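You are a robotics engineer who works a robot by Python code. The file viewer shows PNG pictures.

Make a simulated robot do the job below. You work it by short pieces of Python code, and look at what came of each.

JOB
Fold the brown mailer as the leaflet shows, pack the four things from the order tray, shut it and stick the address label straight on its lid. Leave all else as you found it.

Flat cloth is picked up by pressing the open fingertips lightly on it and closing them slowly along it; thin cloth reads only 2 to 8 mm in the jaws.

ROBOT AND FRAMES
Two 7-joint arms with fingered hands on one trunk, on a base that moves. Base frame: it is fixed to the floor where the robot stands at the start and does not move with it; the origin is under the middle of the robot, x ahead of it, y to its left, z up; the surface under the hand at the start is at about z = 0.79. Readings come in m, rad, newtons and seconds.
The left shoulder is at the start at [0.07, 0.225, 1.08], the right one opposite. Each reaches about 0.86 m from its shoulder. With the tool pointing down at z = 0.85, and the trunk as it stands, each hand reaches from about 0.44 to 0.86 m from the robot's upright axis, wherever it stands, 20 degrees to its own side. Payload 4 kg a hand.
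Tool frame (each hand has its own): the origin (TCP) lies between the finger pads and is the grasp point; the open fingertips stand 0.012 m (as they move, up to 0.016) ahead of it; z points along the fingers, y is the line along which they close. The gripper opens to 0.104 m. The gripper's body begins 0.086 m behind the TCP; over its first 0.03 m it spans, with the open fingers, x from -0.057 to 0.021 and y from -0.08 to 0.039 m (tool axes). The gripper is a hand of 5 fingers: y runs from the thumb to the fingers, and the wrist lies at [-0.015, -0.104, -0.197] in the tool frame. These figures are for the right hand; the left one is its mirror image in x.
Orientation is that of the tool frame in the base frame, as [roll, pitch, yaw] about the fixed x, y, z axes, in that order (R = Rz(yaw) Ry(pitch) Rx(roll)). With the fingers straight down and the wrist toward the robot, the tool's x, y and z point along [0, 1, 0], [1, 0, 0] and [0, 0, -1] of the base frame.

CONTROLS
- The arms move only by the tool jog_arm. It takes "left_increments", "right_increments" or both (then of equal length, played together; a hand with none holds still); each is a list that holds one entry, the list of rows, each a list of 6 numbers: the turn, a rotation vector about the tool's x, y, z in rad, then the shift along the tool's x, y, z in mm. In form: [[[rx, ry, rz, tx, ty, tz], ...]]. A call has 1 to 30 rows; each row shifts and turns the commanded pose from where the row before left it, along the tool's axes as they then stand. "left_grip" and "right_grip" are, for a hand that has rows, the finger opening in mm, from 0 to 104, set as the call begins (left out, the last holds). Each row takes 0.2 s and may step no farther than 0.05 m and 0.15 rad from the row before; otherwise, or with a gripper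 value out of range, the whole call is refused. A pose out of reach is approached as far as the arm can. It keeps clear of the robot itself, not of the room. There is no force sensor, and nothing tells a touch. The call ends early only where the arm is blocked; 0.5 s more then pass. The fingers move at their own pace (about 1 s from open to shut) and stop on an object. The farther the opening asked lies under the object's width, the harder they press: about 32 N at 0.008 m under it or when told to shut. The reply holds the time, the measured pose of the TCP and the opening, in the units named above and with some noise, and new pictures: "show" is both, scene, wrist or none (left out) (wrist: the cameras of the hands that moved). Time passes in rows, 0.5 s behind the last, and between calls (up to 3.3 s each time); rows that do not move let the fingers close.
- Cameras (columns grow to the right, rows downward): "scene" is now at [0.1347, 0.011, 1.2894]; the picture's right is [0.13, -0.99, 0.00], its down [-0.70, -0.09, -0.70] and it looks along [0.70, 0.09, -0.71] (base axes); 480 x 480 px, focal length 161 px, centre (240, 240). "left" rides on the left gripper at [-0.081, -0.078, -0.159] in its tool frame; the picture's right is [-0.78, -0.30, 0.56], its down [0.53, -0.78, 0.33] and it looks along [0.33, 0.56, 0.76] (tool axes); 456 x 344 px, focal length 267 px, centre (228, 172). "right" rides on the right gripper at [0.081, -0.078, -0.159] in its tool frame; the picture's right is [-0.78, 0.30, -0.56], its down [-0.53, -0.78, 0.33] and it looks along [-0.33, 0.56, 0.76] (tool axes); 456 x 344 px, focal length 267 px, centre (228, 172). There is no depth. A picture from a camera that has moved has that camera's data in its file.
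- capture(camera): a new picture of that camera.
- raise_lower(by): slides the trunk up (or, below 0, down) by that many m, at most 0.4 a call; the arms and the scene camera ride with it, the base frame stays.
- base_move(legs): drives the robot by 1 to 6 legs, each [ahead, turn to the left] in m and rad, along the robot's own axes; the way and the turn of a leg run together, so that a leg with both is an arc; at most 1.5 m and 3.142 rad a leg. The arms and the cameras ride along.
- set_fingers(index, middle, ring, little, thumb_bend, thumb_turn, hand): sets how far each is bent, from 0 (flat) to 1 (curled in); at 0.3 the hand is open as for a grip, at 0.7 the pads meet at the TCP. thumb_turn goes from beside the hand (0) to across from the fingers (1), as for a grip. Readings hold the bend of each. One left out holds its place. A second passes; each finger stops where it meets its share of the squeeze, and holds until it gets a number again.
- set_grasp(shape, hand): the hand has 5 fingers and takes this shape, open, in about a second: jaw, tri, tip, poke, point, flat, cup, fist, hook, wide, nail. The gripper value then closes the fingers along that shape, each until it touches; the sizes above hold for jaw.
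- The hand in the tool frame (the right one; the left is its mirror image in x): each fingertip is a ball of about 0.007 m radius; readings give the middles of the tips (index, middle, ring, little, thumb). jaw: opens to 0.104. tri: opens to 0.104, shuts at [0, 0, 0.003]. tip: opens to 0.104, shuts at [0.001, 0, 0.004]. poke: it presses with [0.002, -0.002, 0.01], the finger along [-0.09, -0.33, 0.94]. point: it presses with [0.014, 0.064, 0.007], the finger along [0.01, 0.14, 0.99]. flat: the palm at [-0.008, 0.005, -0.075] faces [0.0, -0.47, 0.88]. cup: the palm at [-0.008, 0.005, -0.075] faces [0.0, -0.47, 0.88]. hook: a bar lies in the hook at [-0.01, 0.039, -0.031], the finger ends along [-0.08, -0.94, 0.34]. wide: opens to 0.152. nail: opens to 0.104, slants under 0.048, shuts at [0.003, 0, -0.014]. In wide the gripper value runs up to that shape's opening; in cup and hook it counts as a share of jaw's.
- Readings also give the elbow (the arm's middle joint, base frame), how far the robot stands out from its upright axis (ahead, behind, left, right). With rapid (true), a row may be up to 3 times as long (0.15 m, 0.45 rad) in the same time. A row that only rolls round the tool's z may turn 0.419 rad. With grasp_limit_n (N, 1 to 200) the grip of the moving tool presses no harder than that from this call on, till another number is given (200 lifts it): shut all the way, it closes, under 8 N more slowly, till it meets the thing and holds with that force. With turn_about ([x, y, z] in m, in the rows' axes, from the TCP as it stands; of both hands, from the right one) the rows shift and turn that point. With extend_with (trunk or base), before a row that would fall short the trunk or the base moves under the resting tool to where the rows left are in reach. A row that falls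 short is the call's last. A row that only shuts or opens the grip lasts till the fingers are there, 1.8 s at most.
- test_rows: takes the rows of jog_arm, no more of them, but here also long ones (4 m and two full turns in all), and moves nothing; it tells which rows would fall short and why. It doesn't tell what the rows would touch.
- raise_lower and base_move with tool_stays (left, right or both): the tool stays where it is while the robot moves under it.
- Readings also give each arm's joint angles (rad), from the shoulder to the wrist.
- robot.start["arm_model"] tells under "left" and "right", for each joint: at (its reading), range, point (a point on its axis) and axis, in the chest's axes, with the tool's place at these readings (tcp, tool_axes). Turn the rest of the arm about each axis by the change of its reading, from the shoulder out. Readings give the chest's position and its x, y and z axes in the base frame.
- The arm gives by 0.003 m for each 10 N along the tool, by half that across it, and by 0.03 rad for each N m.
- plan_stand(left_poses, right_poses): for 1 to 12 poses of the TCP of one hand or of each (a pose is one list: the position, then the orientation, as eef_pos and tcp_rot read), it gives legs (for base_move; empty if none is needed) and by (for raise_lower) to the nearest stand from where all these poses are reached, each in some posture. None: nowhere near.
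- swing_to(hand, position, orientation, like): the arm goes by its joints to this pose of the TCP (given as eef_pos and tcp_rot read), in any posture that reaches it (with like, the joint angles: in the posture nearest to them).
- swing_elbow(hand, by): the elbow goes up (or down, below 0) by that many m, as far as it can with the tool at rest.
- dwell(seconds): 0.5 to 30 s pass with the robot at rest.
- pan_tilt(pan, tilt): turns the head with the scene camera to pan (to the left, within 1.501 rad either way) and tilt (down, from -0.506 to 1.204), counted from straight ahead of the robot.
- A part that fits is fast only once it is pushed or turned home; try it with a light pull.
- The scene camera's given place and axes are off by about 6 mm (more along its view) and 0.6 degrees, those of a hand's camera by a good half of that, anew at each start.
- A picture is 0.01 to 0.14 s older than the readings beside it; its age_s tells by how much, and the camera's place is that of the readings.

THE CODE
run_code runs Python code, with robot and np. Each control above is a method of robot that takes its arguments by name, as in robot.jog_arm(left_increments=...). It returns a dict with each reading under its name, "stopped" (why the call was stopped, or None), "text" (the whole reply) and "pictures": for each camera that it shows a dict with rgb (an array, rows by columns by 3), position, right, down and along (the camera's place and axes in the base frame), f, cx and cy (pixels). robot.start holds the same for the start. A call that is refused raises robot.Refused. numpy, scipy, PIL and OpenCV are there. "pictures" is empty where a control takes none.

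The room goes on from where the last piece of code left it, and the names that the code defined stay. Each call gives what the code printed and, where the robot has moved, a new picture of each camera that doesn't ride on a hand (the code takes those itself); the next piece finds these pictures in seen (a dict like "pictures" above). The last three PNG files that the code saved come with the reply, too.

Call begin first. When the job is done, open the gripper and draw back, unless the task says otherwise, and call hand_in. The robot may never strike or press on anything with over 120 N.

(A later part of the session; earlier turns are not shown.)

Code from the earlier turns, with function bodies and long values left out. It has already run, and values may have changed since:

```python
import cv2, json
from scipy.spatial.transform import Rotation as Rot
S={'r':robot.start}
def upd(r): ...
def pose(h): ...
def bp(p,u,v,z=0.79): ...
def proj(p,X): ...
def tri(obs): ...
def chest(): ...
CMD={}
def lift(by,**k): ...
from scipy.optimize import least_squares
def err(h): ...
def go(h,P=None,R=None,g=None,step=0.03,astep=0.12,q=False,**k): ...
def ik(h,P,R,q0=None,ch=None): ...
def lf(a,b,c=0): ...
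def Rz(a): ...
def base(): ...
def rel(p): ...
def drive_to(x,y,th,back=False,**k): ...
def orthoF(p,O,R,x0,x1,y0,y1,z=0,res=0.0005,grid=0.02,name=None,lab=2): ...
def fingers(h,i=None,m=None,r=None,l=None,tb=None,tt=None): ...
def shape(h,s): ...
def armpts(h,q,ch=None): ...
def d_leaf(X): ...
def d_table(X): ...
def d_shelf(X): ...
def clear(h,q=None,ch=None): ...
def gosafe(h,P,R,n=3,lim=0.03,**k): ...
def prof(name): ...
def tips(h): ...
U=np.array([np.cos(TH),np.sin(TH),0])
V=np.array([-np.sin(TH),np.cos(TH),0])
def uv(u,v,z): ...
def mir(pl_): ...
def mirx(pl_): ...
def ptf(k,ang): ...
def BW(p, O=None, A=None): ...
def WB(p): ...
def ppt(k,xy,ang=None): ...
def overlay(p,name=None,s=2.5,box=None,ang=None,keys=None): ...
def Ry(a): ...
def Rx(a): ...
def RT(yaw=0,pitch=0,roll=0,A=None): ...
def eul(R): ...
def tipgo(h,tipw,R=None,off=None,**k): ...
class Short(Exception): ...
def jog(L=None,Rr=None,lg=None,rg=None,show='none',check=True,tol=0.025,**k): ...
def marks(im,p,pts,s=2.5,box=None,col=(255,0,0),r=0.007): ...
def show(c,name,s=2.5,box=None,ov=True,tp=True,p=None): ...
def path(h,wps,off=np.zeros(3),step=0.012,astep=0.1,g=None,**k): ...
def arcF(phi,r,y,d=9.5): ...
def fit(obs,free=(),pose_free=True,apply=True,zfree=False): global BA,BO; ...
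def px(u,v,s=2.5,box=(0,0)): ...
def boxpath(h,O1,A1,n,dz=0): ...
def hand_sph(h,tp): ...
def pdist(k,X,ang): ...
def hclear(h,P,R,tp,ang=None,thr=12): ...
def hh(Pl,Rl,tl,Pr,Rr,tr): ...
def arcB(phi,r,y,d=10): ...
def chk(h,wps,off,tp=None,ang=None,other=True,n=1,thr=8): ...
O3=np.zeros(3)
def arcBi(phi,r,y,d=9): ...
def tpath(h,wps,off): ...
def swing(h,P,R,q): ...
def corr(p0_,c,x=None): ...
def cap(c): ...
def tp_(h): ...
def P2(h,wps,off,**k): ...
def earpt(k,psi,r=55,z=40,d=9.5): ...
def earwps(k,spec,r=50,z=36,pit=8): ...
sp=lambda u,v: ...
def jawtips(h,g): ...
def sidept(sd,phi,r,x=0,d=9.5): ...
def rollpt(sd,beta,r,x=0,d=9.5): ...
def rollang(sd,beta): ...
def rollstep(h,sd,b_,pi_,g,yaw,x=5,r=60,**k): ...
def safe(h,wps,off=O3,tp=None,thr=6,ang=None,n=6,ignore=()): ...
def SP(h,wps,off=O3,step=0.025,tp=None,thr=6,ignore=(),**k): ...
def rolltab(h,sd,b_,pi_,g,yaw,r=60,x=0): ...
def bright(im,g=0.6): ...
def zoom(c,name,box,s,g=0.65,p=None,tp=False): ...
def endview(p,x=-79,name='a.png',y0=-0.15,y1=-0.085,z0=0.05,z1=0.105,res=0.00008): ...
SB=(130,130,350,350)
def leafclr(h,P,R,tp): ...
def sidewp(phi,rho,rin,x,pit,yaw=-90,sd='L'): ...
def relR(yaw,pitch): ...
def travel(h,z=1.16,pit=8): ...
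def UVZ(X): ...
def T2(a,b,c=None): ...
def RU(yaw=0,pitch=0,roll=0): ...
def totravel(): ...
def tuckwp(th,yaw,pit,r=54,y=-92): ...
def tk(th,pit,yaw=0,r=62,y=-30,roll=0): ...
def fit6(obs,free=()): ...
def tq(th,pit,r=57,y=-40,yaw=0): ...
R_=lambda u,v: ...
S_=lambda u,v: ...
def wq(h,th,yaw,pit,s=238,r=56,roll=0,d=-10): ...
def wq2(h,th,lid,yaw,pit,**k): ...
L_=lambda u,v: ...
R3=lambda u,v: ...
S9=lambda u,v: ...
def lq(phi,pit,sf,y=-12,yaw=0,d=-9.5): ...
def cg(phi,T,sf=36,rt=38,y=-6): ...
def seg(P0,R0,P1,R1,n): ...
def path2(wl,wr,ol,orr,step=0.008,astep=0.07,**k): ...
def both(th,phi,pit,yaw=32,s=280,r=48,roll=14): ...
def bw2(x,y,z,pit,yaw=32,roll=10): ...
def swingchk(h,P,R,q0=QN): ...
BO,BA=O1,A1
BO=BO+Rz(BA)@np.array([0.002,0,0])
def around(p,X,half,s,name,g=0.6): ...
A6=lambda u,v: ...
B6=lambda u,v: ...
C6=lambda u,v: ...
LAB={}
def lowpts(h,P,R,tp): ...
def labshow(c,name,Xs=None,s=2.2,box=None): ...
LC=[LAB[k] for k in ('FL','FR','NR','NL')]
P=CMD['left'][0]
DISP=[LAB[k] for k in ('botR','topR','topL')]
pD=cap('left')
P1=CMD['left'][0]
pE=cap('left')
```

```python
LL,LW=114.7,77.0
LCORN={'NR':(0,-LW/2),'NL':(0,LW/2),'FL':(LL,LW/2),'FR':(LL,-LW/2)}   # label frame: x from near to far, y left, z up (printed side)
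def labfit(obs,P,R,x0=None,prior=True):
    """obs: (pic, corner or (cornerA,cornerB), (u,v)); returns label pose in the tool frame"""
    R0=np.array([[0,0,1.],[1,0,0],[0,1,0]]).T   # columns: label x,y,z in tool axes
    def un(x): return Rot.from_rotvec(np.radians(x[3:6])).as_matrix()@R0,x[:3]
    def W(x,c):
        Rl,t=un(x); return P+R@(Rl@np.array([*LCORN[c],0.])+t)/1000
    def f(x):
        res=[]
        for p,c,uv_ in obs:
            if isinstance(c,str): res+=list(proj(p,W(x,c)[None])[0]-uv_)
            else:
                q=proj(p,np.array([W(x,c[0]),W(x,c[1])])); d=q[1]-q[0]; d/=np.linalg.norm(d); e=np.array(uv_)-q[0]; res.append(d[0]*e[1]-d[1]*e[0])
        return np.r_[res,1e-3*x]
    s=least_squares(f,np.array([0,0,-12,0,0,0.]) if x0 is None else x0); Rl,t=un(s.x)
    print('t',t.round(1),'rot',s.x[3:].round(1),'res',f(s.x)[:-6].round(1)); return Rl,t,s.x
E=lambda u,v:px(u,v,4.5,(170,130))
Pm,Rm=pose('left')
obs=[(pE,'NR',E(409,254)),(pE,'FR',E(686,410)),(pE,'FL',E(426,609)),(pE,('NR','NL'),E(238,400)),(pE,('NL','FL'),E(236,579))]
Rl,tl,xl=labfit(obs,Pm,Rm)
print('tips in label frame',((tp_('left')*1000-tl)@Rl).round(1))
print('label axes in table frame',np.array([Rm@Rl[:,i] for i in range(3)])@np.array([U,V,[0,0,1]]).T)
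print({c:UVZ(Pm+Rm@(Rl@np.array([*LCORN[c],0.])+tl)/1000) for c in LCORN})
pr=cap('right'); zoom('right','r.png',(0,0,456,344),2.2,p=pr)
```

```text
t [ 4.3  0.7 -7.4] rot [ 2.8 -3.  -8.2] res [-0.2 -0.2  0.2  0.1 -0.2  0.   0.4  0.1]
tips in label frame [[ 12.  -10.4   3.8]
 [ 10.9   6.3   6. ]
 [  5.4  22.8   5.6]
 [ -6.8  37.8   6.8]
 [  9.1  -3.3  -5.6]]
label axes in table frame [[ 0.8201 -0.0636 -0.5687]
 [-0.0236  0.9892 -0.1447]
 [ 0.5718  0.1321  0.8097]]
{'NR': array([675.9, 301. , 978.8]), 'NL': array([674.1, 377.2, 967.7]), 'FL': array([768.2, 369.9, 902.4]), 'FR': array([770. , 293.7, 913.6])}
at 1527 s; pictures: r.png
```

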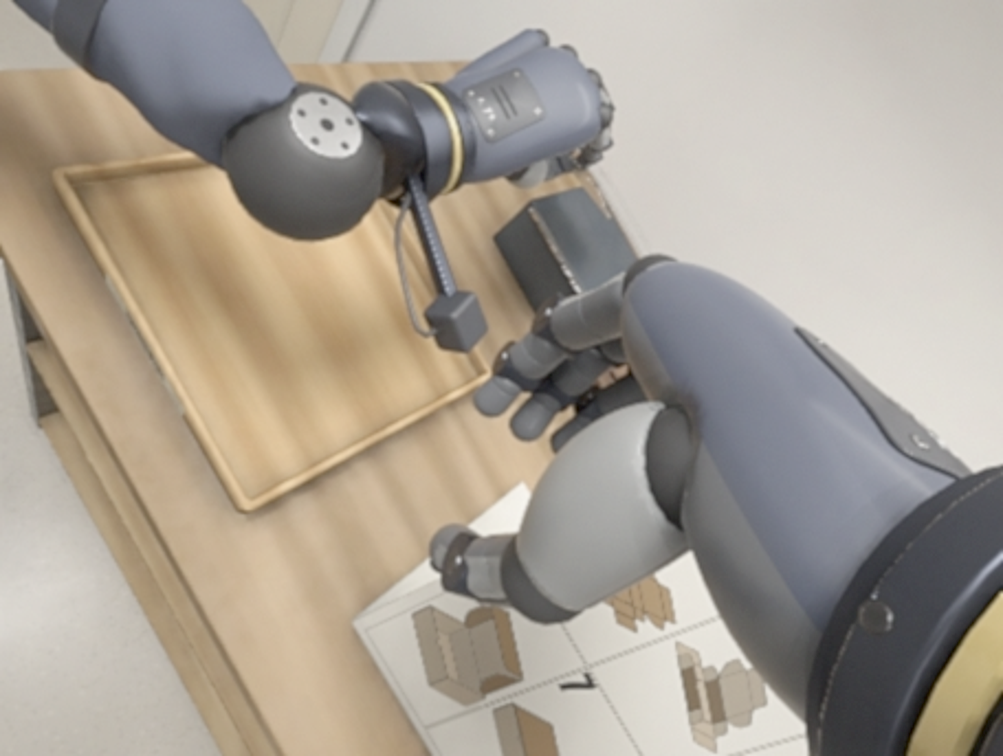

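```python
upd(robot.dwell(seconds=12))
pF=cap('left')
def labcorners(p,guess,win=7):
    g=cv2.cvtColor(p['rgb'],cv2.COLOR_RGB2GRAY); c=np.array(guess,np.float32).reshape(-1,1,2)
    return cv2.cornerSubPix(g,c,(3,3),(-1,-1),(3,30,0.01)).reshape(-1,2)
gs=[E(409,254),E(686,410),E(426,609)]
print(labcorners(pE,gs).round(2),labcorners(pF,gs).round(2))
def labpts(P,R): return np.array([P+R@(Rl@np.array([*LCORN[c],0.])+tl)/1000 for c in ('NR','NL','FL','FR')])
c,C=chest(); b0,t0=base()
Pt=rel([0.47,0.21,1.02]); Rt_=relR(-45,35)
q,a,b=ik('left',Pt,Rt_); print(q.round(2),a,clear('left',q)); L4=labpts(Pt,Rt_); print(UVZ(L4),np.linalg.norm((L4-b0)[:,:2],axis=1))
print(tpath('left',[(uv(0.58,0.45,1.0),RU(-20,48)),(Pt,Rt_)],O3))
zoom('left','l.png',(170,130,380,300),4.5,g=0.5,p=pF)
```

```text
[[260.41 186.35]
 [321.97 221.19]
 [263.81 265.42]] [[260.2  187.99]
 [322.39 223.45]
 [263.07 266.54]]
[ 1.13  1.55 -1.26  2.28  1.69 -0.23 -0.22] 7.387387234105889e-05 {'leaf': (0.46, 'hand'), 'table': (0.251, 'hand'), 'shelf': (0.446, 'hand'), 'rwall': (1.744, 'upper'), 'bwall': (0.571, 'hand')}
[[ 393.8  518.8 1031.2]
 [ 445.6  575.  1021.7]
 [ 482.   525.2  925. ]
 [ 430.2  469.   934.5]] [0.4833 0.5522 0.5689 0.5041]
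every row is in reach
at 1539 s; pictures: scene, l.png
```

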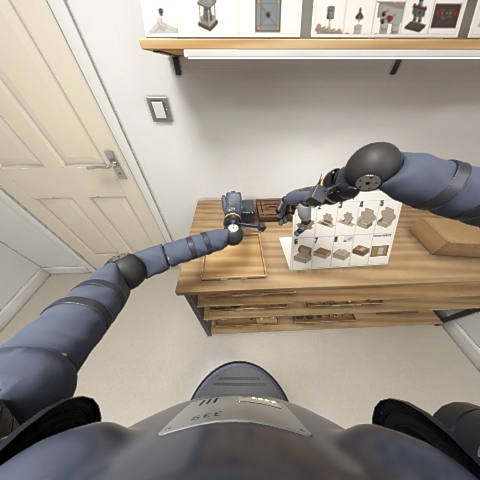

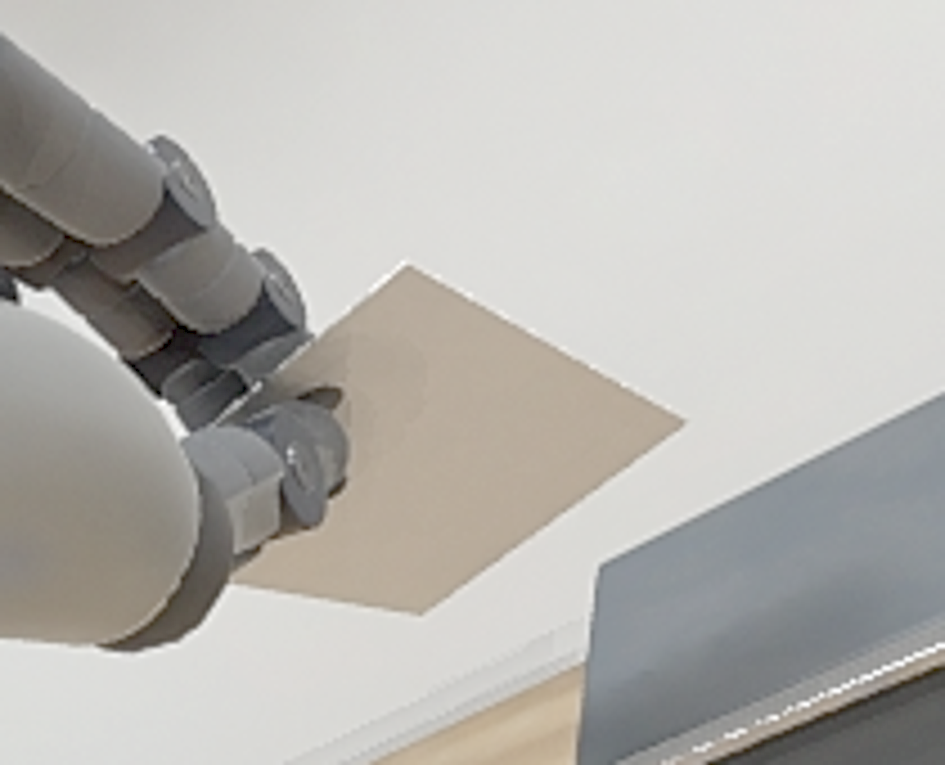

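```python
Pt=rel([0.48,0.21,1.01]); Rt_=relR(-40,27)
q,a,b=ik('left',Pt,Rt_); print(q.round(2),a); L4=labpts(Pt,Rt_); print(np.linalg.norm((L4-b0)[:,:2],axis=1),L4[:,2])
SP('left',[(uv(0.58,0.45,1.0),RU(-20,45)),(Pt,Rt_)],step=0.015,astep=0.07)
lift(0.22)
print(S['r']['chest position'],S['r']['stands out'],S['r']['left_joint angles'],pose('left')[0],pose('right')[0])
Pr=rel([0.50,-0.12,1.15]); print(tpath('right',[(Pr,relR(35,0))],O3),hh(*pose('left'),tp_('left'),Pr,relR(35,0),tp_('right')))
SP('right',[(Pr,relR(35,0))])
print(S['r']['stands out'],clear('right'))
pF=cap('left'); print(labcorners(pF,gs).round(2)); zoom('left','l.png',(170,130,380,300),4.5,g=0.6,p=pF)
```

```text
[ 1.24  1.47 -1.3   2.29  1.27 -0.45  0.27] 2.9558382705576255e-05
[0.4945 0.5594 0.5744 0.5132] [1.0211 1.0127 0.9084 0.9168]
[-0.1776, 0.3133, 1.3758] [0.55, 0.27, 0.62, 0.553] [1.71, 1.473, -1.778, 2.295, 1.25, -0.417, 0.319] [0.212  0.6563 1.23  ] [0.3201 0.3217 1.2769]
every row is in reach (283, 'idx', 'cam')
[0.569, 0.27, 0.62, 0.539] {'leaf': (0.195, 'hand'), 'table': (0.405, 'hand'), 'shelf': (0.338, 'hand'), 'rwall': (1.039, 'upper'), 'bwall': (0.533, 'hand')}
[[260.63 188.79]
 [322.44 221.11]
 [264.67 265.33]]
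at 1549 s; pictures: scene, l.png
```

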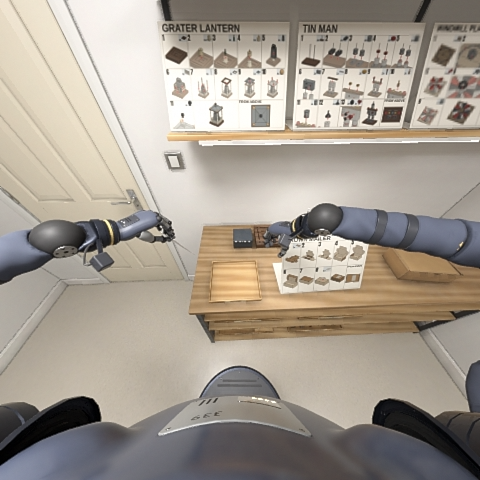

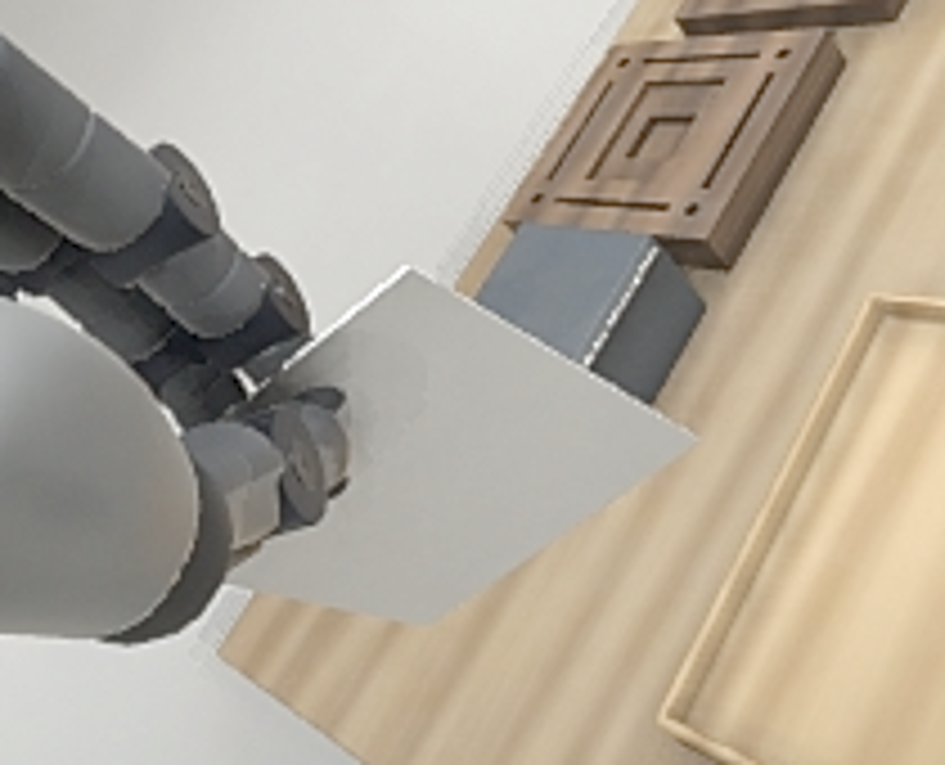

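```python
X=uv(-0.08,-0.54,0)
drive_to(X[0],X[1],np.radians(10))
print(UVZ(base()[0]),S['r']['chest position'],clear('left'),clear('right'))
pF=cap('left'); zoom('left','l.png',(170,130,380,300),4.5,g=0.6,p=pF)
show('scene','a.png',s=4,box=SB); show('right','r.png',s=2.2)
```

```text
base [0.1291, -0.5197, 0.211]
[ -60.1 -532.1    0. ] [0.1294, -0.5198, 1.3745] {'leaf': (0.25, 'hand'), 'table': (0.47, 'hand'), 'shelf': (0.327, 'hand'), 'rwall': (0.844, 'hand'), 'bwall': (0.54, 'hand')} {'leaf': (0.472, 'hand'), 'table': (0.406, 'hand'), 'shelf': (0.354, 'hand'), 'rwall': (0.128, 'upper'), 'bwall': (0.55, 'hand')}
at 1561 s; pictures: scene, l.png, a.png, r.png
```

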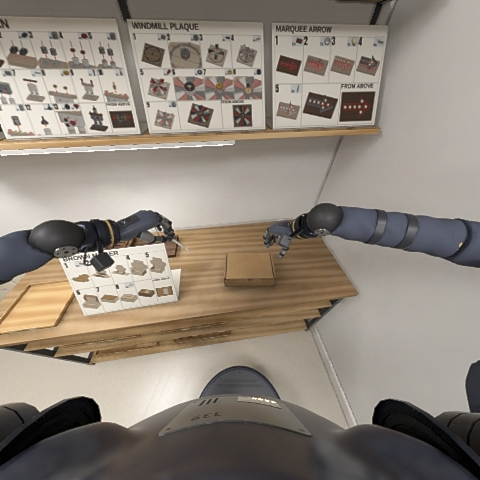

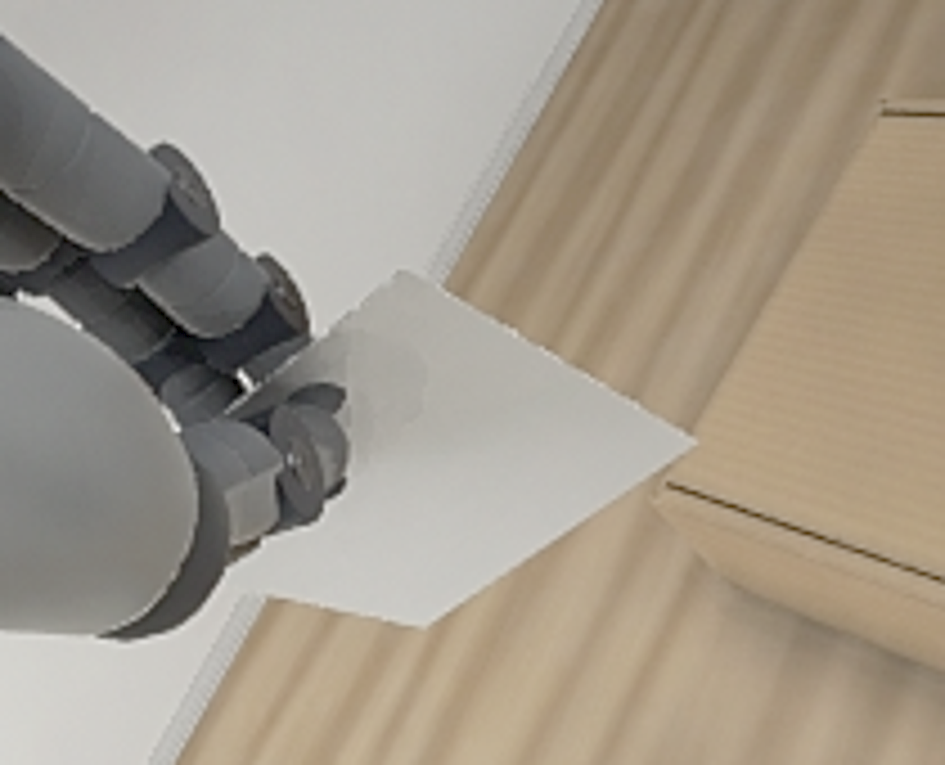

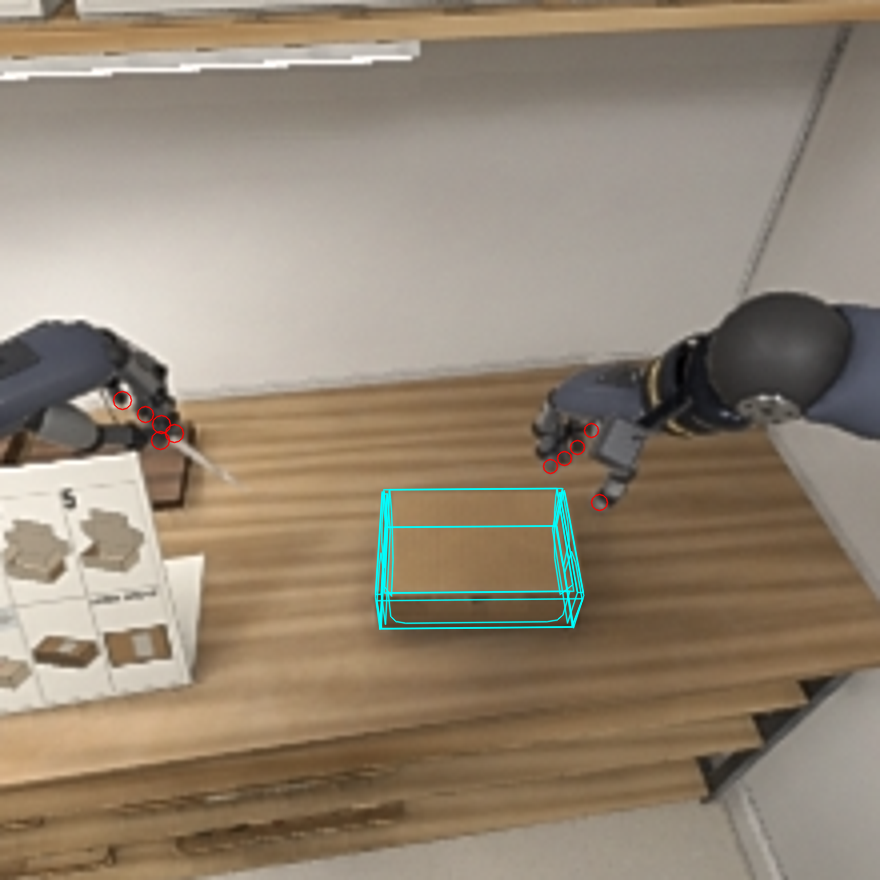

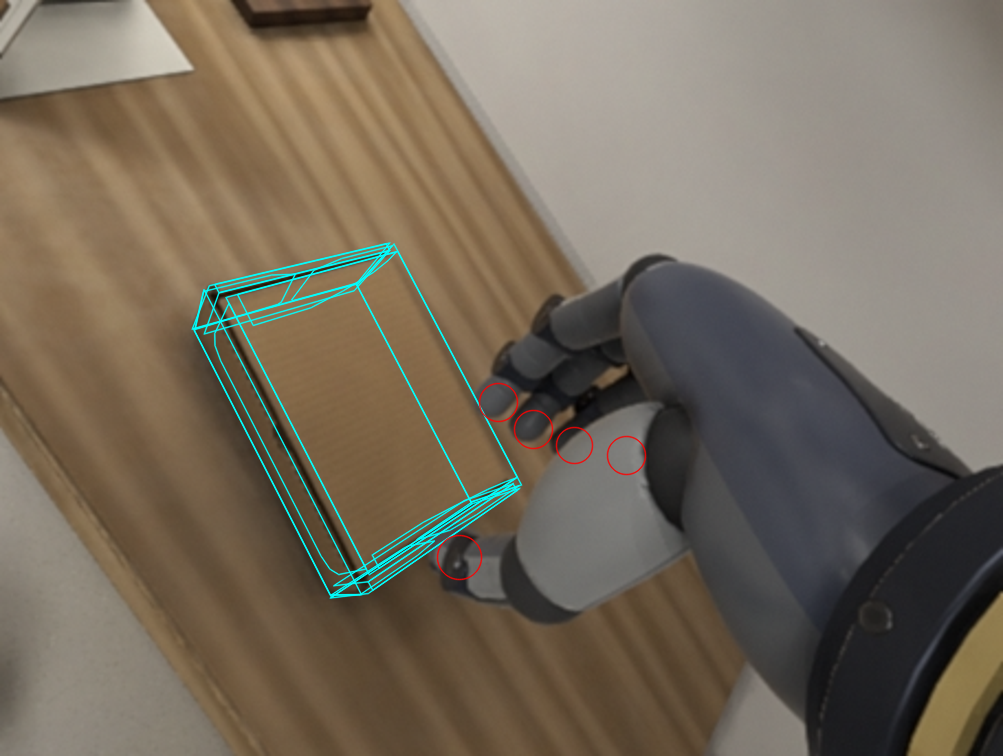

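```python
Pm,Rm=pose('left')
obs=[(pF,'NR',E(402,267)),(pF,'FR',E(699,441)),(pF,'FL',E(424,628)),(pF,('NR','NL'),E(250,392)),(pF,('NL','FL'),E(266,596))]
Rl,tl,xl=labfit(obs,Pm,Rm,xl)
print('tips in label frame',((tp_('left')*1000-tl)@Rl).round(1))
def lidz(x): return 85.5-(86-x)*(85.5-80.3)/(86+50)     # outer face of the shut lid
def labpose(alpha,h=0,xf=63,y=-15,yaw=0,roll=0):
    Rb=Rz(np.radians(yaw))@Ry(np.radians(alpha))@Rx(np.radians(roll))      # label axes in box frame, far end down
    far=np.array([xf,y,lidz(xf)+h]); o=far-Rb@np.array([LL,0,0])
    R=Rz(BA)@Rb@Rl.T; P=BW(o)-R@tl/1000
    return P,R
c,C=chest()
for al in (22,26,30,34):
    P,R=labpose(al); print(al,WB(P).round(),hclear('left',P,R,tp_('left'),None,25))
    for dz in (-0.14,-0.2):
        q,a,b=ik('left',P,R,[1.1,0.4,-1.5,1.6,-0.3,-1.1,1.6],(c+[0,0,dz],C)); print('   ',dz,q.round(2),round(a,4),{k:v for k,v in clear('left',q,(c+[0,0,dz],C)).items() if k in('leaf','table')})
print(clear('left',None,(c+[0,0,-0.17],C)),clear('right',None,(c+[0,0,-0.17],C)))
```

```text
t [ 4.8  1.1 -9.7] rot [ 5.  -3.4 -5.8] res [ 0.   0.1  0.  -0.1 -0.   0.1 -0.1  0.1]
tips in label frame [[14.  -8.3  4.6]
 [13.   7.1  5.3]
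 [ 8.1 23.2  5.4]
 [-4.8 37.7  4.8]
 [13.3 -2.5 -5.3]]
22 [-34. -19. 123.] {'F': (14, 'thumb'), 'lid': (20, 'thumb'), 'T': (21, 'thumb')}
    -0.14 [ 0.87  0.03 -1.84  1.23 -1.   -1.6   1.91] 0.0 {'leaf': (0.194, 'upper'), 'table': (0.064, 'fore')}
    -0.2 [ 0.94  0.09 -1.77  1.44 -0.97 -1.6   1.75] 0.0 {'leaf': (0.157, 'upper'), 'table': (0.064, 'fore')}
26 [-31. -19. 130.] {'F': (24, 'thumb')}
    -0.14 [ 0.89  0.06 -1.8   1.31 -0.94 -1.56  1.84] 0.0 {'leaf': (0.19, 'upper'), 'table': (0.082, 'fore')}
    -0.2 [ 0.96  0.11 -1.73  1.5  -0.9  -1.57  1.7 ] 0.0 {'leaf': (0.154, 'upper'), 'table': (0.082, 'fore')}
30 [-28. -19. 136.] {}
    -0.14 [ 0.9   0.08 -1.76  1.38 -0.87 -1.53  1.78] 0.0 {'leaf': (0.186, 'upper'), 'table': (0.1, 'fore')}
    -0.2 [ 0.97  0.12 -1.69  1.55 -0.81 -1.55  1.64] 0.0 {'leaf': (0.152, 'upper'), 'table': (0.1, 'fore')}
34 [-24. -19. 143.] {}
    -0.14 [ 0.92  0.1  -1.72  1.43 -0.8  -1.5   1.73] 0.0 {'leaf': (0.183, 'upper'), 'table': (0.118, 'cam')}
    -0.2 [ 1.    0.13 -1.66  1.59 -0.72 -1.53  1.59] 0.0 {'leaf': (0.15, 'upper'), 'table': (0.118, 'cam')}
{'leaf': (0.143, 'hand'), 'table': (0.3, 'hand'), 'shelf': (0.393, 'hand'), 'rwall': (0.844, 'hand'), 'bwall': (0.54, 'hand')} {'leaf': (0.436, 'hand'), 'table': (0.236, 'hand'), 'shelf': (0.438, 'hand'), 'rwall': (0.128, 'upper'), 'bwall': (0.55, 'hand')}
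at 1561 s; pictures: none, as the robot has not moved
```

```python
lift(-0.17)
wr=[(BW([10,-205,205]),RT(42,8))]
q,a,b=ik('right',*wr[0]); print(q.round(2),a,clear('right',q)['rwall'])
SP('right',wr)
print(clear('right')['rwall'])
P,R=labpose(28,h=45)
wl=[(BW([-70,110,250]),RT(-15,42)),(P+[0,0,0.03],R),(P,R)]
chk('left',wl,O3); print(tpath('left',wl,O3),[WB(labpts(*w_))[:,2].min().round() for w_ in wl])
SP('left',wl,step=0.015,astep=0.07)
print(S['r']['left_joint angles'],clear('left'))
pl=labshow('left','l.png',labpts(*pose('left'))); pr=labshow('right','r.png',labpts(*pose('left'))); show('scene','a.png',s=4,box=SB)
```

```text
[ 1.4   0.97 -1.39  1.48  1.7  -0.84 -0.33] 8.626981243809991e-06 (0.119, 'upper')
(0.117, 'upper')
0 [-70. 110. 250.] {}   
1 [-30. -19. 208.] {}   
2 [-30. -19. 178.] {}   
every row is in reach [np.float64(163.0), np.float64(160.0), np.float64(130.0)]
[1.058, 0.119, -1.784, 1.573, -0.759, -1.621, 1.691] {'leaf': (0.164, 'upper'), 'table': (0.133, 'fore'), 'shelf': (0.472, 'hand'), 'rwall': (0.458, 'cam'), 'bwall': (0.525, 'hand')}
at 1571 s; pictures: scene, l.png, r.png, a.png
```

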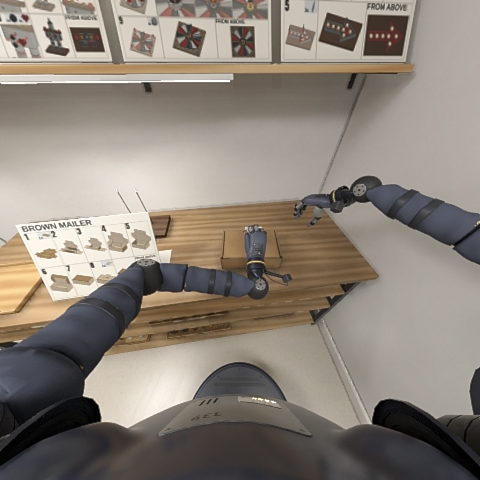

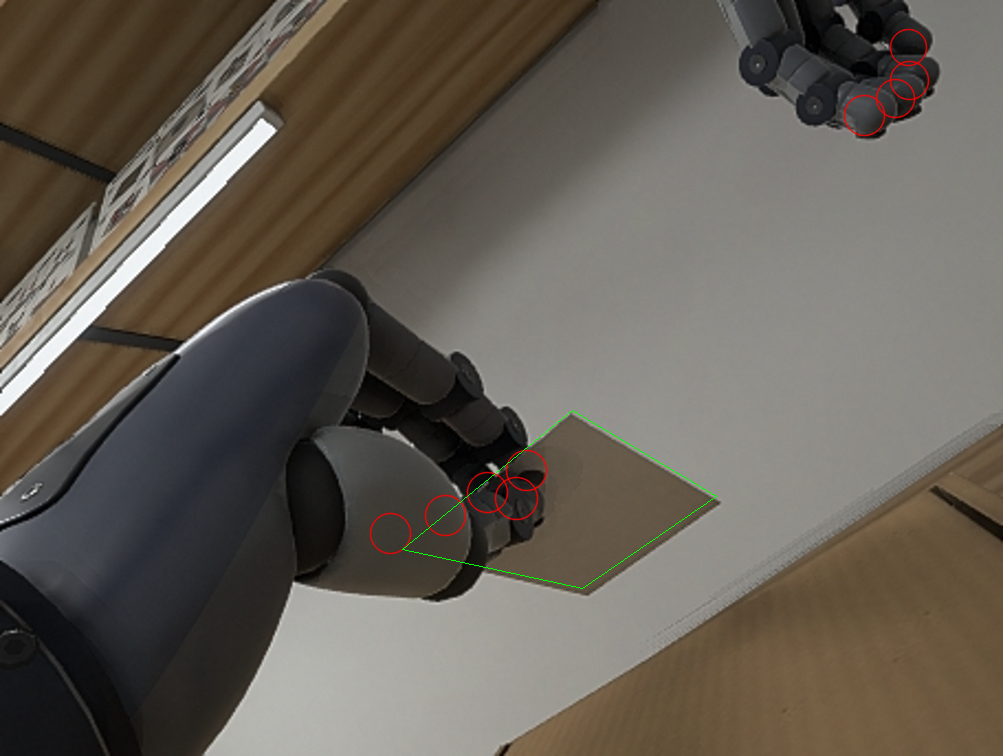

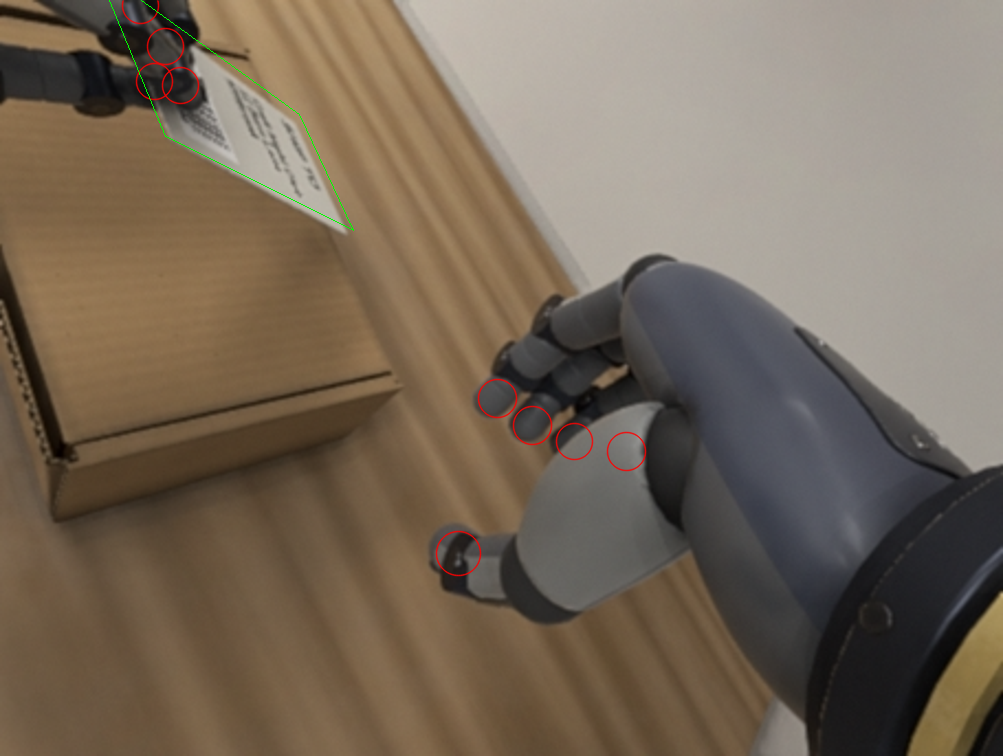

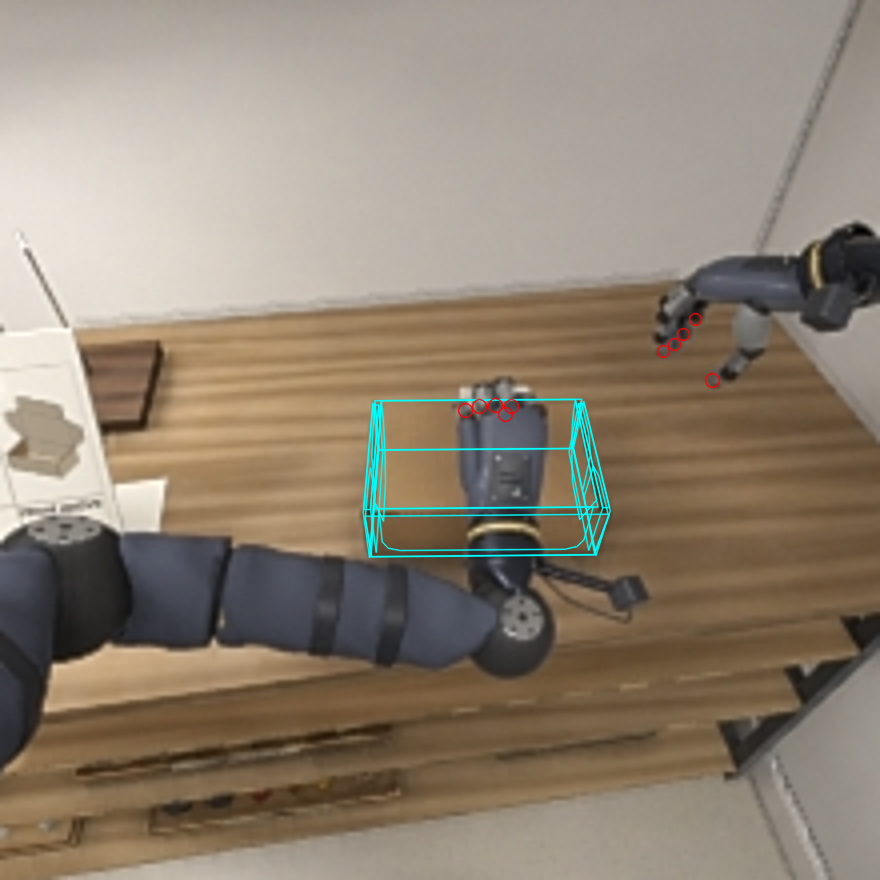

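```python
def camuv(h,P,R,X):
    sg=1 if h=='right' else -1
    c=P+R@np.array([0.081*sg,-0.078,-0.159]); d=(np.atleast_2d(X)-c)@R
    rt=np.array([-0.78,0.30*sg,-0.56*sg]); dn=np.array([-0.53*sg,-0.78,0.33]); al=np.array([-0.33*sg,.56,.76])
    return np.c_[228+267*(d@rt)/(d@al),172+267*(d@dn)/(d@al)]
XX=BW([[86,118,85],[86,-118,85],[-75,118,80],[-75,-118,80],[63,-15,85],[-40,-15,140]])
for P,R in [(BW([20,-150,200]),RT(55,0)),(BW([40,-140,210]),RT(60,-5)),(BW([30,-150,215]),RT(65,0)),(BW([50,-120,210]),RT(50,-8))]:
    q,a,b=ik('right',P,R); print(round(a,4),q.round(2),clear('right',q)['rwall'],hh(*pose('left'),tp_('left'),P,R,tp_('right')),WB(P+R@np.array([0.081,-0.078,-0.159])).round(),camuv('right',P,R,XX).round().tolist())
```

```text
0.0 [ 1.53  0.75 -1.55  1.29  1.85 -0.98 -0.53] (0.16, 'upper') (102, 'idx', 'idx') [ -91. -167.  359.] [[182.0, 48.0], [212.0, 206.0], [48.0, 13.0], [54.0, 223.0], [182.0, 129.0], [102.0, 91.0]]
0.0 [ 1.57  0.6  -1.54  1.08  1.88 -1.13 -0.65] (0.195, 'upper') (105, 'idx', 'idx') [ -62. -155.  375.] [[191.0, 48.0], [202.0, 212.0], [58.0, 7.0], [38.0, 217.0], [180.0, 131.0], [95.0, 91.0]]
0.0 [ 1.53  0.67 -1.48  1.12  1.95 -1.13 -0.79] (0.177, 'upper') (107, 'idx', 'idx') [ -76. -186.  374.] [[200.0, 68.0], [204.0, 217.0], [84.0, 24.0], [49.0, 208.0], [187.0, 140.0], [115.0, 93.0]]
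0.0 [ 1.61  0.53 -1.61  1.07  1.8  -1.09 -0.4 ] (0.212, 'upper') (102, 'idx', 'idx') [ -47. -110.  378.] [[161.0, 39.0], [197.0, 219.0], [-0.0, 17.0], [27.0, 260.0], [162.0, 137.0], [58.0, 121.0]]
at 1571 s; pictures: none, as the robot has not moved
```

```python
SP('right',[(BW([30,-150,215]),RT(65,0))])
P,R=labpose(28,h=14)
P2('left',[(P,R)],O3,step=0.008)
upd(robot.dwell(seconds=0.5))
pl=cap('left'); pr=cap('right')
zoom('left','l.png',(200,150,456,344),4,p=pl); zoom('right','r.png',(20,0,270,250),4,p=pr)
show('right','r2.png',s=4,box=(20,0,270,250),p=pr)
```

```text
at 1575 s; pictures: scene, l.png, r.png, r2.png
```

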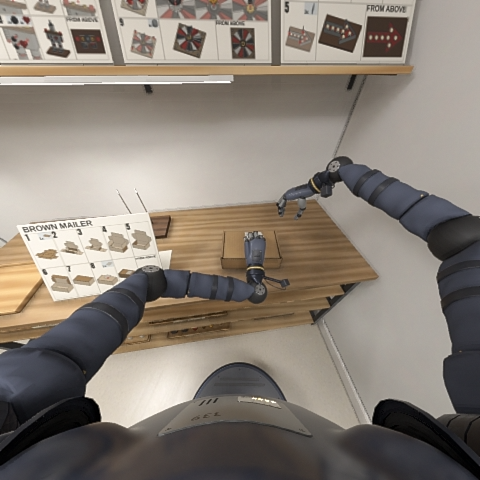

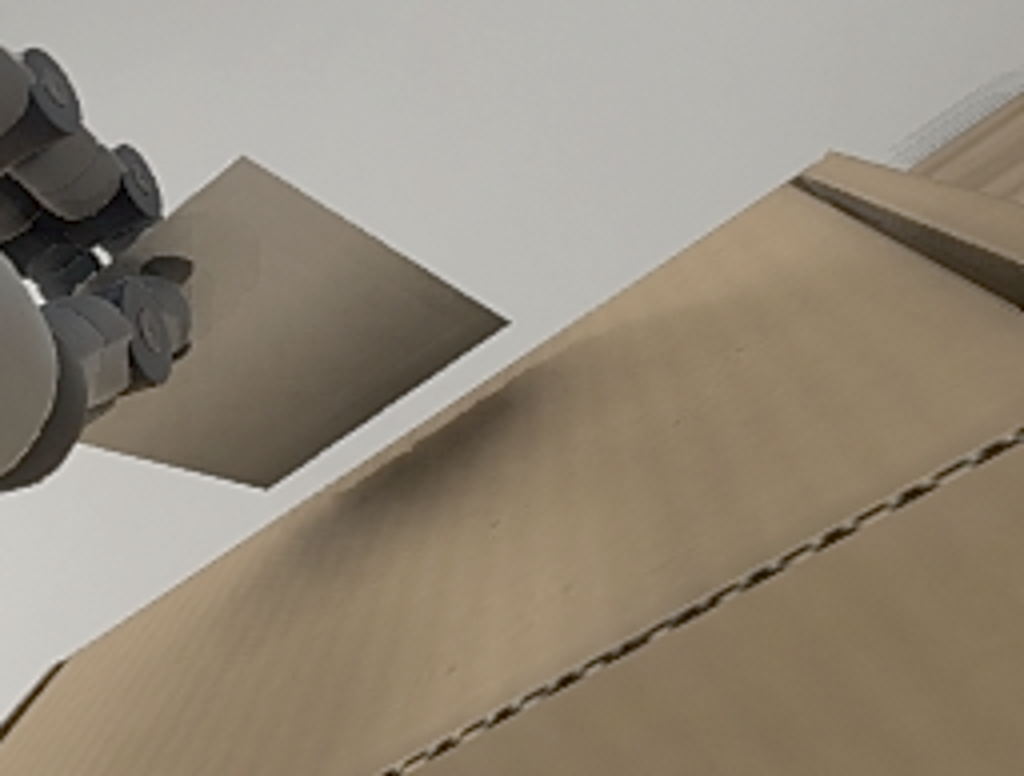

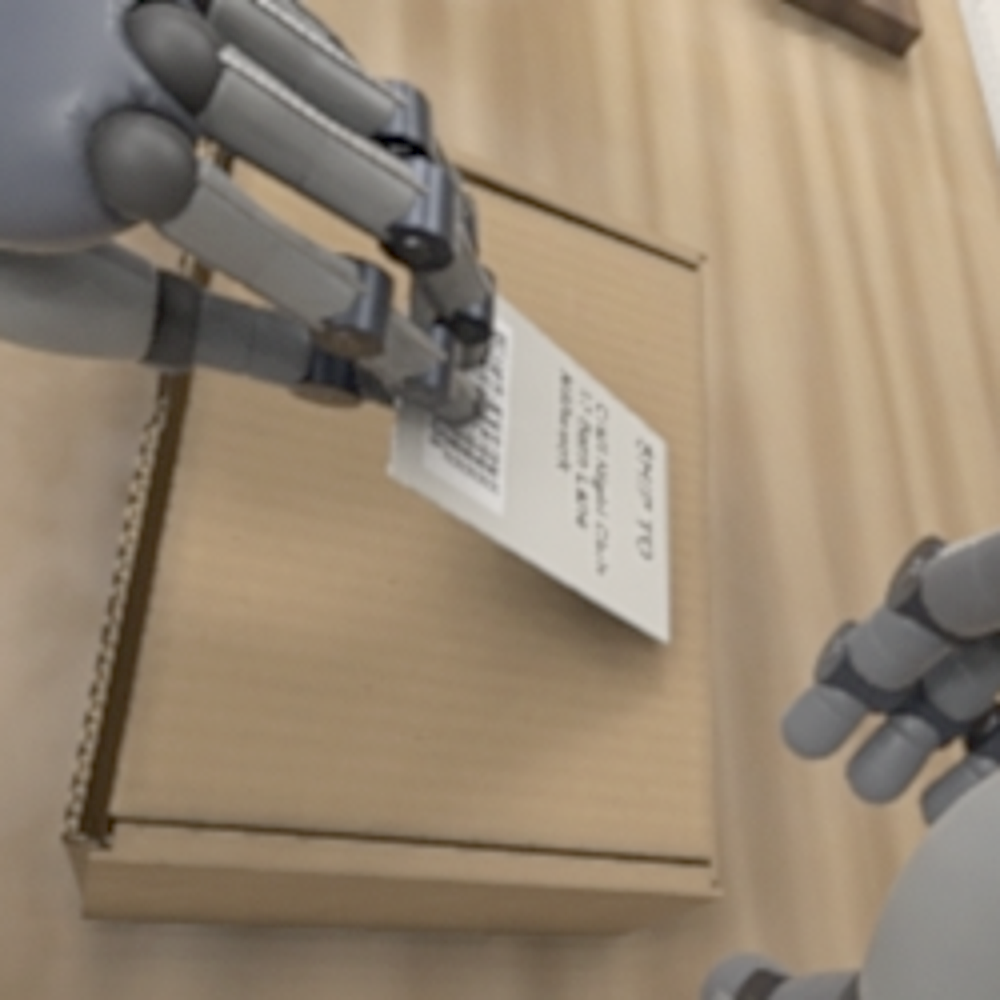

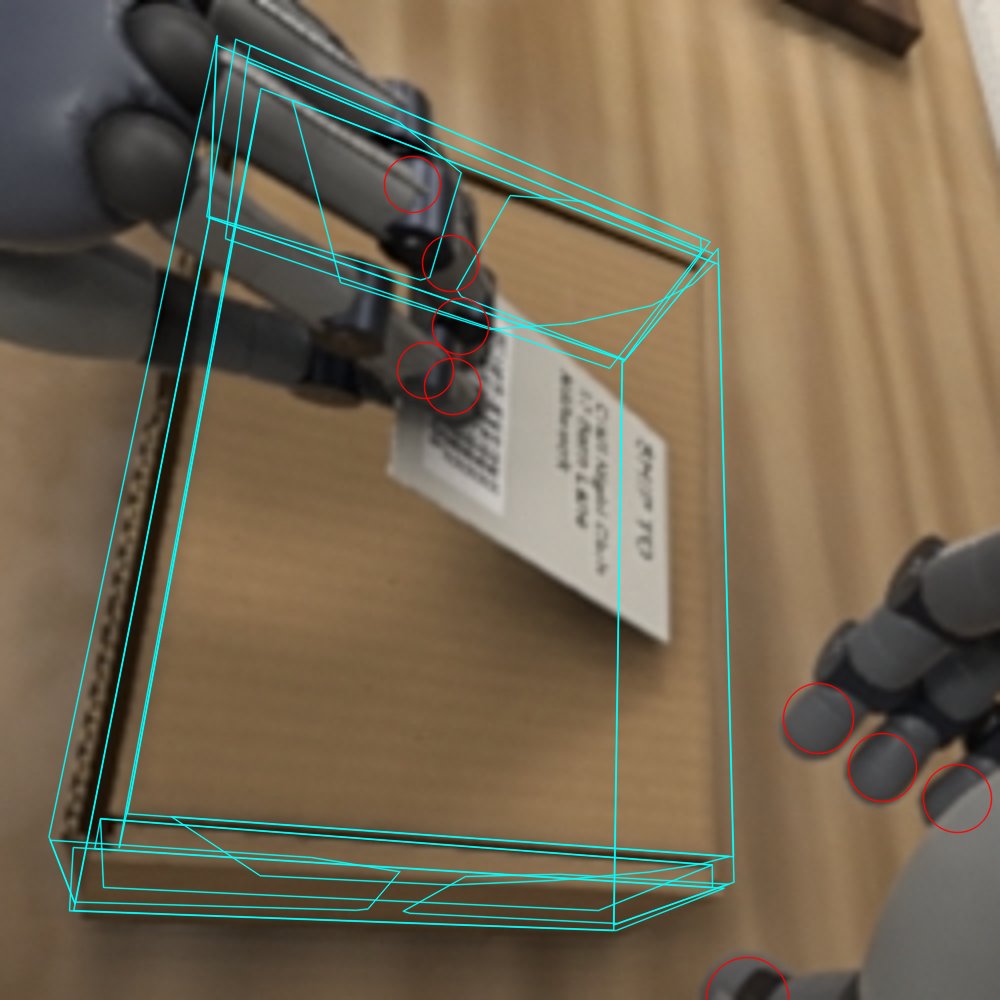

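```python
Lq=lambda u,v:(pl,*px(u,v,4,(200,150))); Rq=lambda u,v:(pr,*px(u,v,4,(20,0)))
T_={}
for k,o in {'FR':[Lq(511,322),Rq(668,645)],'FL':[Lq(267,490),Rq(665,438)],'NR':[Lq(244,155),Rq(388,472)],'BR':[Lq(792,181),Rq(711,860)],'BL':[Lq(66,659),Rq(698,268)]}.items():
    X,res=tri(o); T_[k]=WB(X); print(k,T_[k].round(1),res)
d1=T_['FL']-T_['FR']; d2=T_['BL']-T_['BR']
print('label edge yaw,roll',np.degrees(np.arctan2(-d1[0],d1[1])).round(2),np.degrees(np.arctan2(d1[2],d1[1])).round(2),np.linalg.norm(d1).round(1))
print('lid edge yaw,roll',np.degrees(np.arctan2(-d2[0],d2[1])).round(2),np.degrees(np.arctan2(d2[2],d2[1])).round(2),np.linalg.norm(d2).round(1))
print('lid front right',WB(bp(pr,*px(113,817,4,(20,0)),z=BO[2]+0.0795)).round(1))
Pm,Rm=pose('left')
Rl2,tl2,xl2=labfit([(pl,'NR',Lq(244,155)[1:]),(pl,'FR',Lq(511,322)[1:]),(pl,'FL',Lq(267,490)[1:]),(pl,('NR','NL'),Lq(170,215)[1:]),(pl,('NL','FL'),Lq(85,443)[1:])],Pm,Rm,xl)
print(WB(np.array([Pm+Rm@(Rl2@np.array([*LCORN[c],0.])+tl2)/1000 for c in ('NR','NL','FL','FR')])).round(1))
```

```text
FR [ 60.5 -52.9  91.3] [array([ 0.9, -0.2]), array([ 0.1, -0.6])]
FL [59.8 23.7 90.9] [array([0.1, 0. ]), array([ 0., -0.])]
NR [-37.  -52.2 148.7] [array([ 0.3, -0. ]), array([-0. , -0.2])]
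BR [  80.1 -119.2   80.4] [array([-0.2,  0.1]), array([-0. ,  0.2])]
BL [ 79.1 116.8  80. ] [array([ 1. , -0.1]), array([-0.1, -0.8])]
label edge yaw,roll 0.59 -0.23 76.6
lid edge yaw,roll 0.25 -0.1 236.0
lid front right [ -76.6 -119.6   79.5]
t [ 5.4  0.  -5.9] rot [ 7.  -3.3 -6.3] res [-0.  -0.1 -0.   0.   0.  -0.1  0.1 -0. ]
[[-34.9 -51.5 149.1]
 [-35.3  25.5 148.5]
 [ 63.7  25.5  90.5]
 [ 64.  -51.5  91.1]]
at 1575 s; pictures: none, as the robot has not moved
```

```python
P,R=CMD['left']; Xf=BW([60,-14.6,91]); Rc=Rz(np.radians(-0.3))
P2_=Xf+Rc@(P-Xf)+Rz(BA)@np.array([-0.001,0,0]); R2_=Rc@R
P2('left',[(P2_-[0,0,0.006],R2_),(P2_-[0,0,0.012],R2_)],O3,step=0.002)
upd(robot.dwell(seconds=0.5))
print(err('left'),WB(tips('left')).round(1))
pl=cap('left'); pr=cap('right')
zoom('left','l.png',(200,150,456,344),4,p=pl); zoom('right','r.png',(20,0,270,250),4,p=pr)
```

```text
(array([-1.2,  0.2, -0.8]), array([-0.1,  0.3,  0.2])) [[-26.2 -23.7 136.5]
 [-26.4  -6.9 138.2]
 [-30.7   9.2 140.6]
 [-42.3  23.7 146.2]
 [-32.  -17.1 130.3]]
at 1577 s; pictures: scene, l.png, r.png
```

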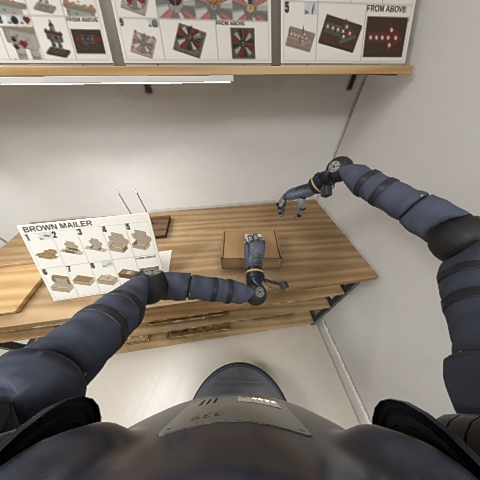

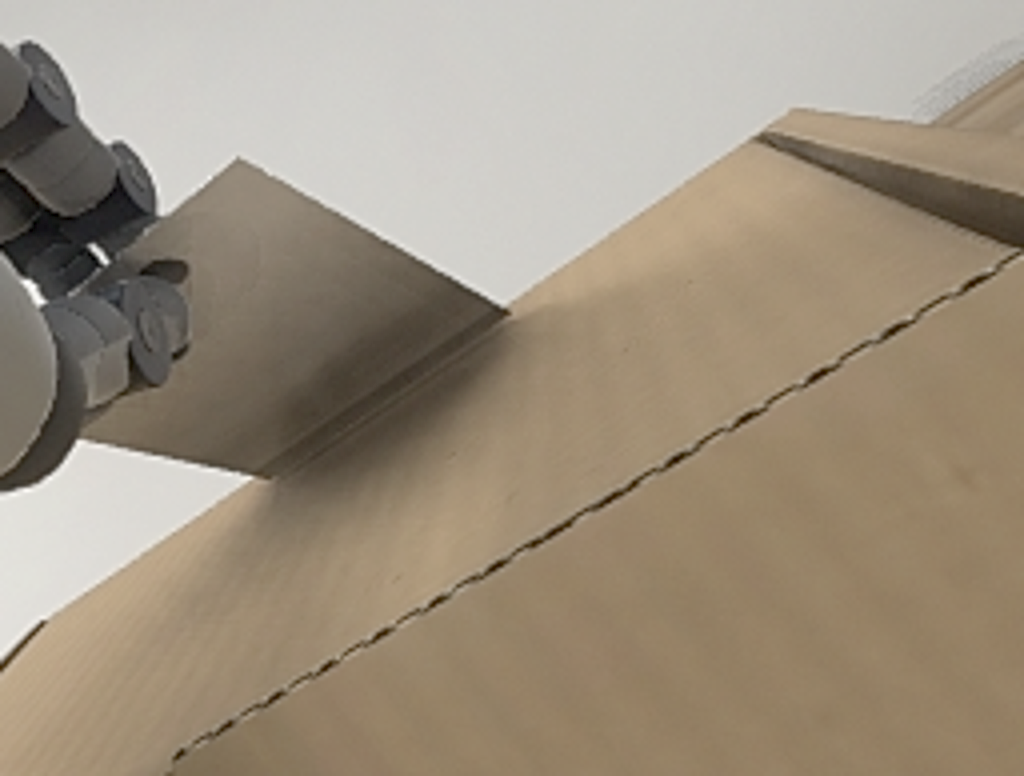

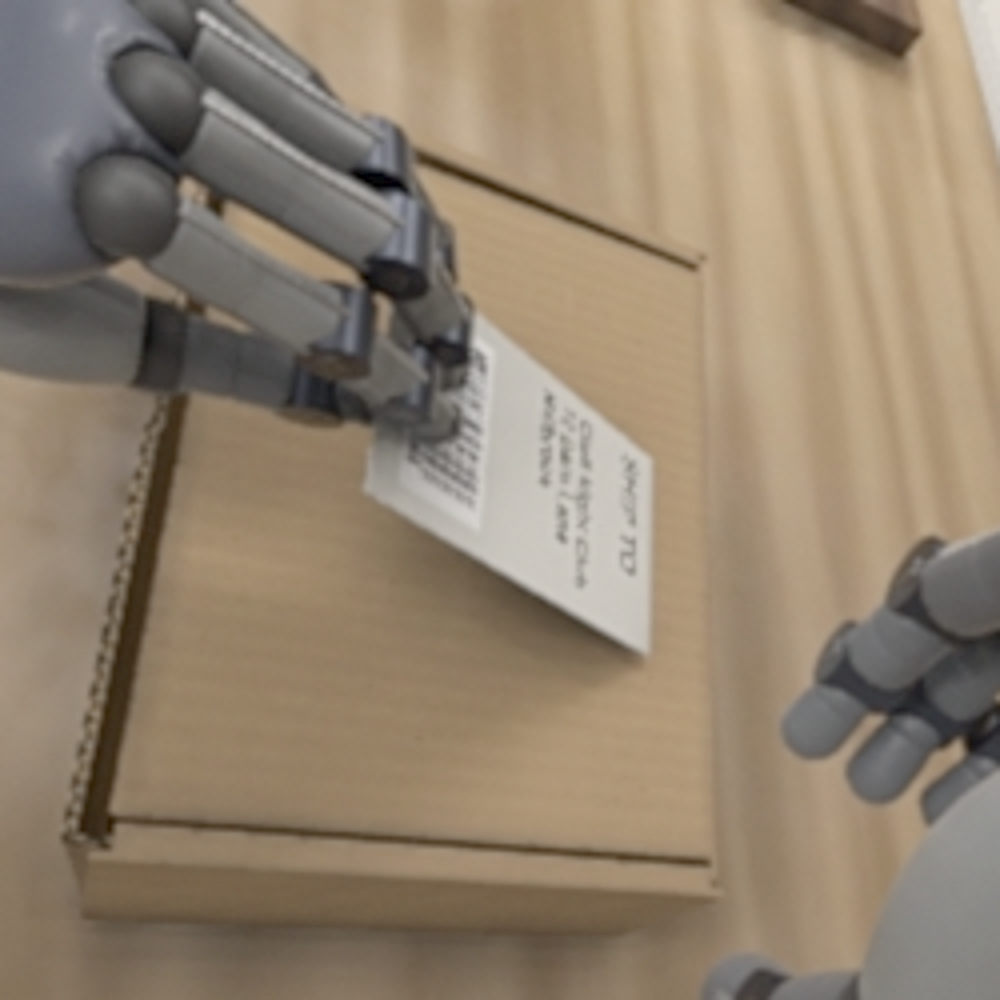

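```python
go('left',g=14,q=True); upd(robot.dwell(seconds=0.8))
print(WB(tips('left')).round(1))
pr=cap('right'); zoom('right','r0.png',(20,0,270,250),4,p=pr)
P,R=CMD['left']
P2('left',[(P+Rz(BA)@np.array([-0.006,0,0]),R)],O3,step=0.002)
pl=cap('left'); pr=cap('right')
zoom('left','l.png',(200,150,456,344),4,p=pl); zoom('right','r.png',(20,0,270,250),4,p=pr)
```

```text
[[-22.7 -25.5 144.8]
 [-23.5  -8.9 147.4]
 [-25.7   8.  151.4]
 [-37.3  22.4 159.3]
 [-34.2 -16.  119.8]]
at 1580 s; pictures: scene, r0.png, l.png, r.png
```

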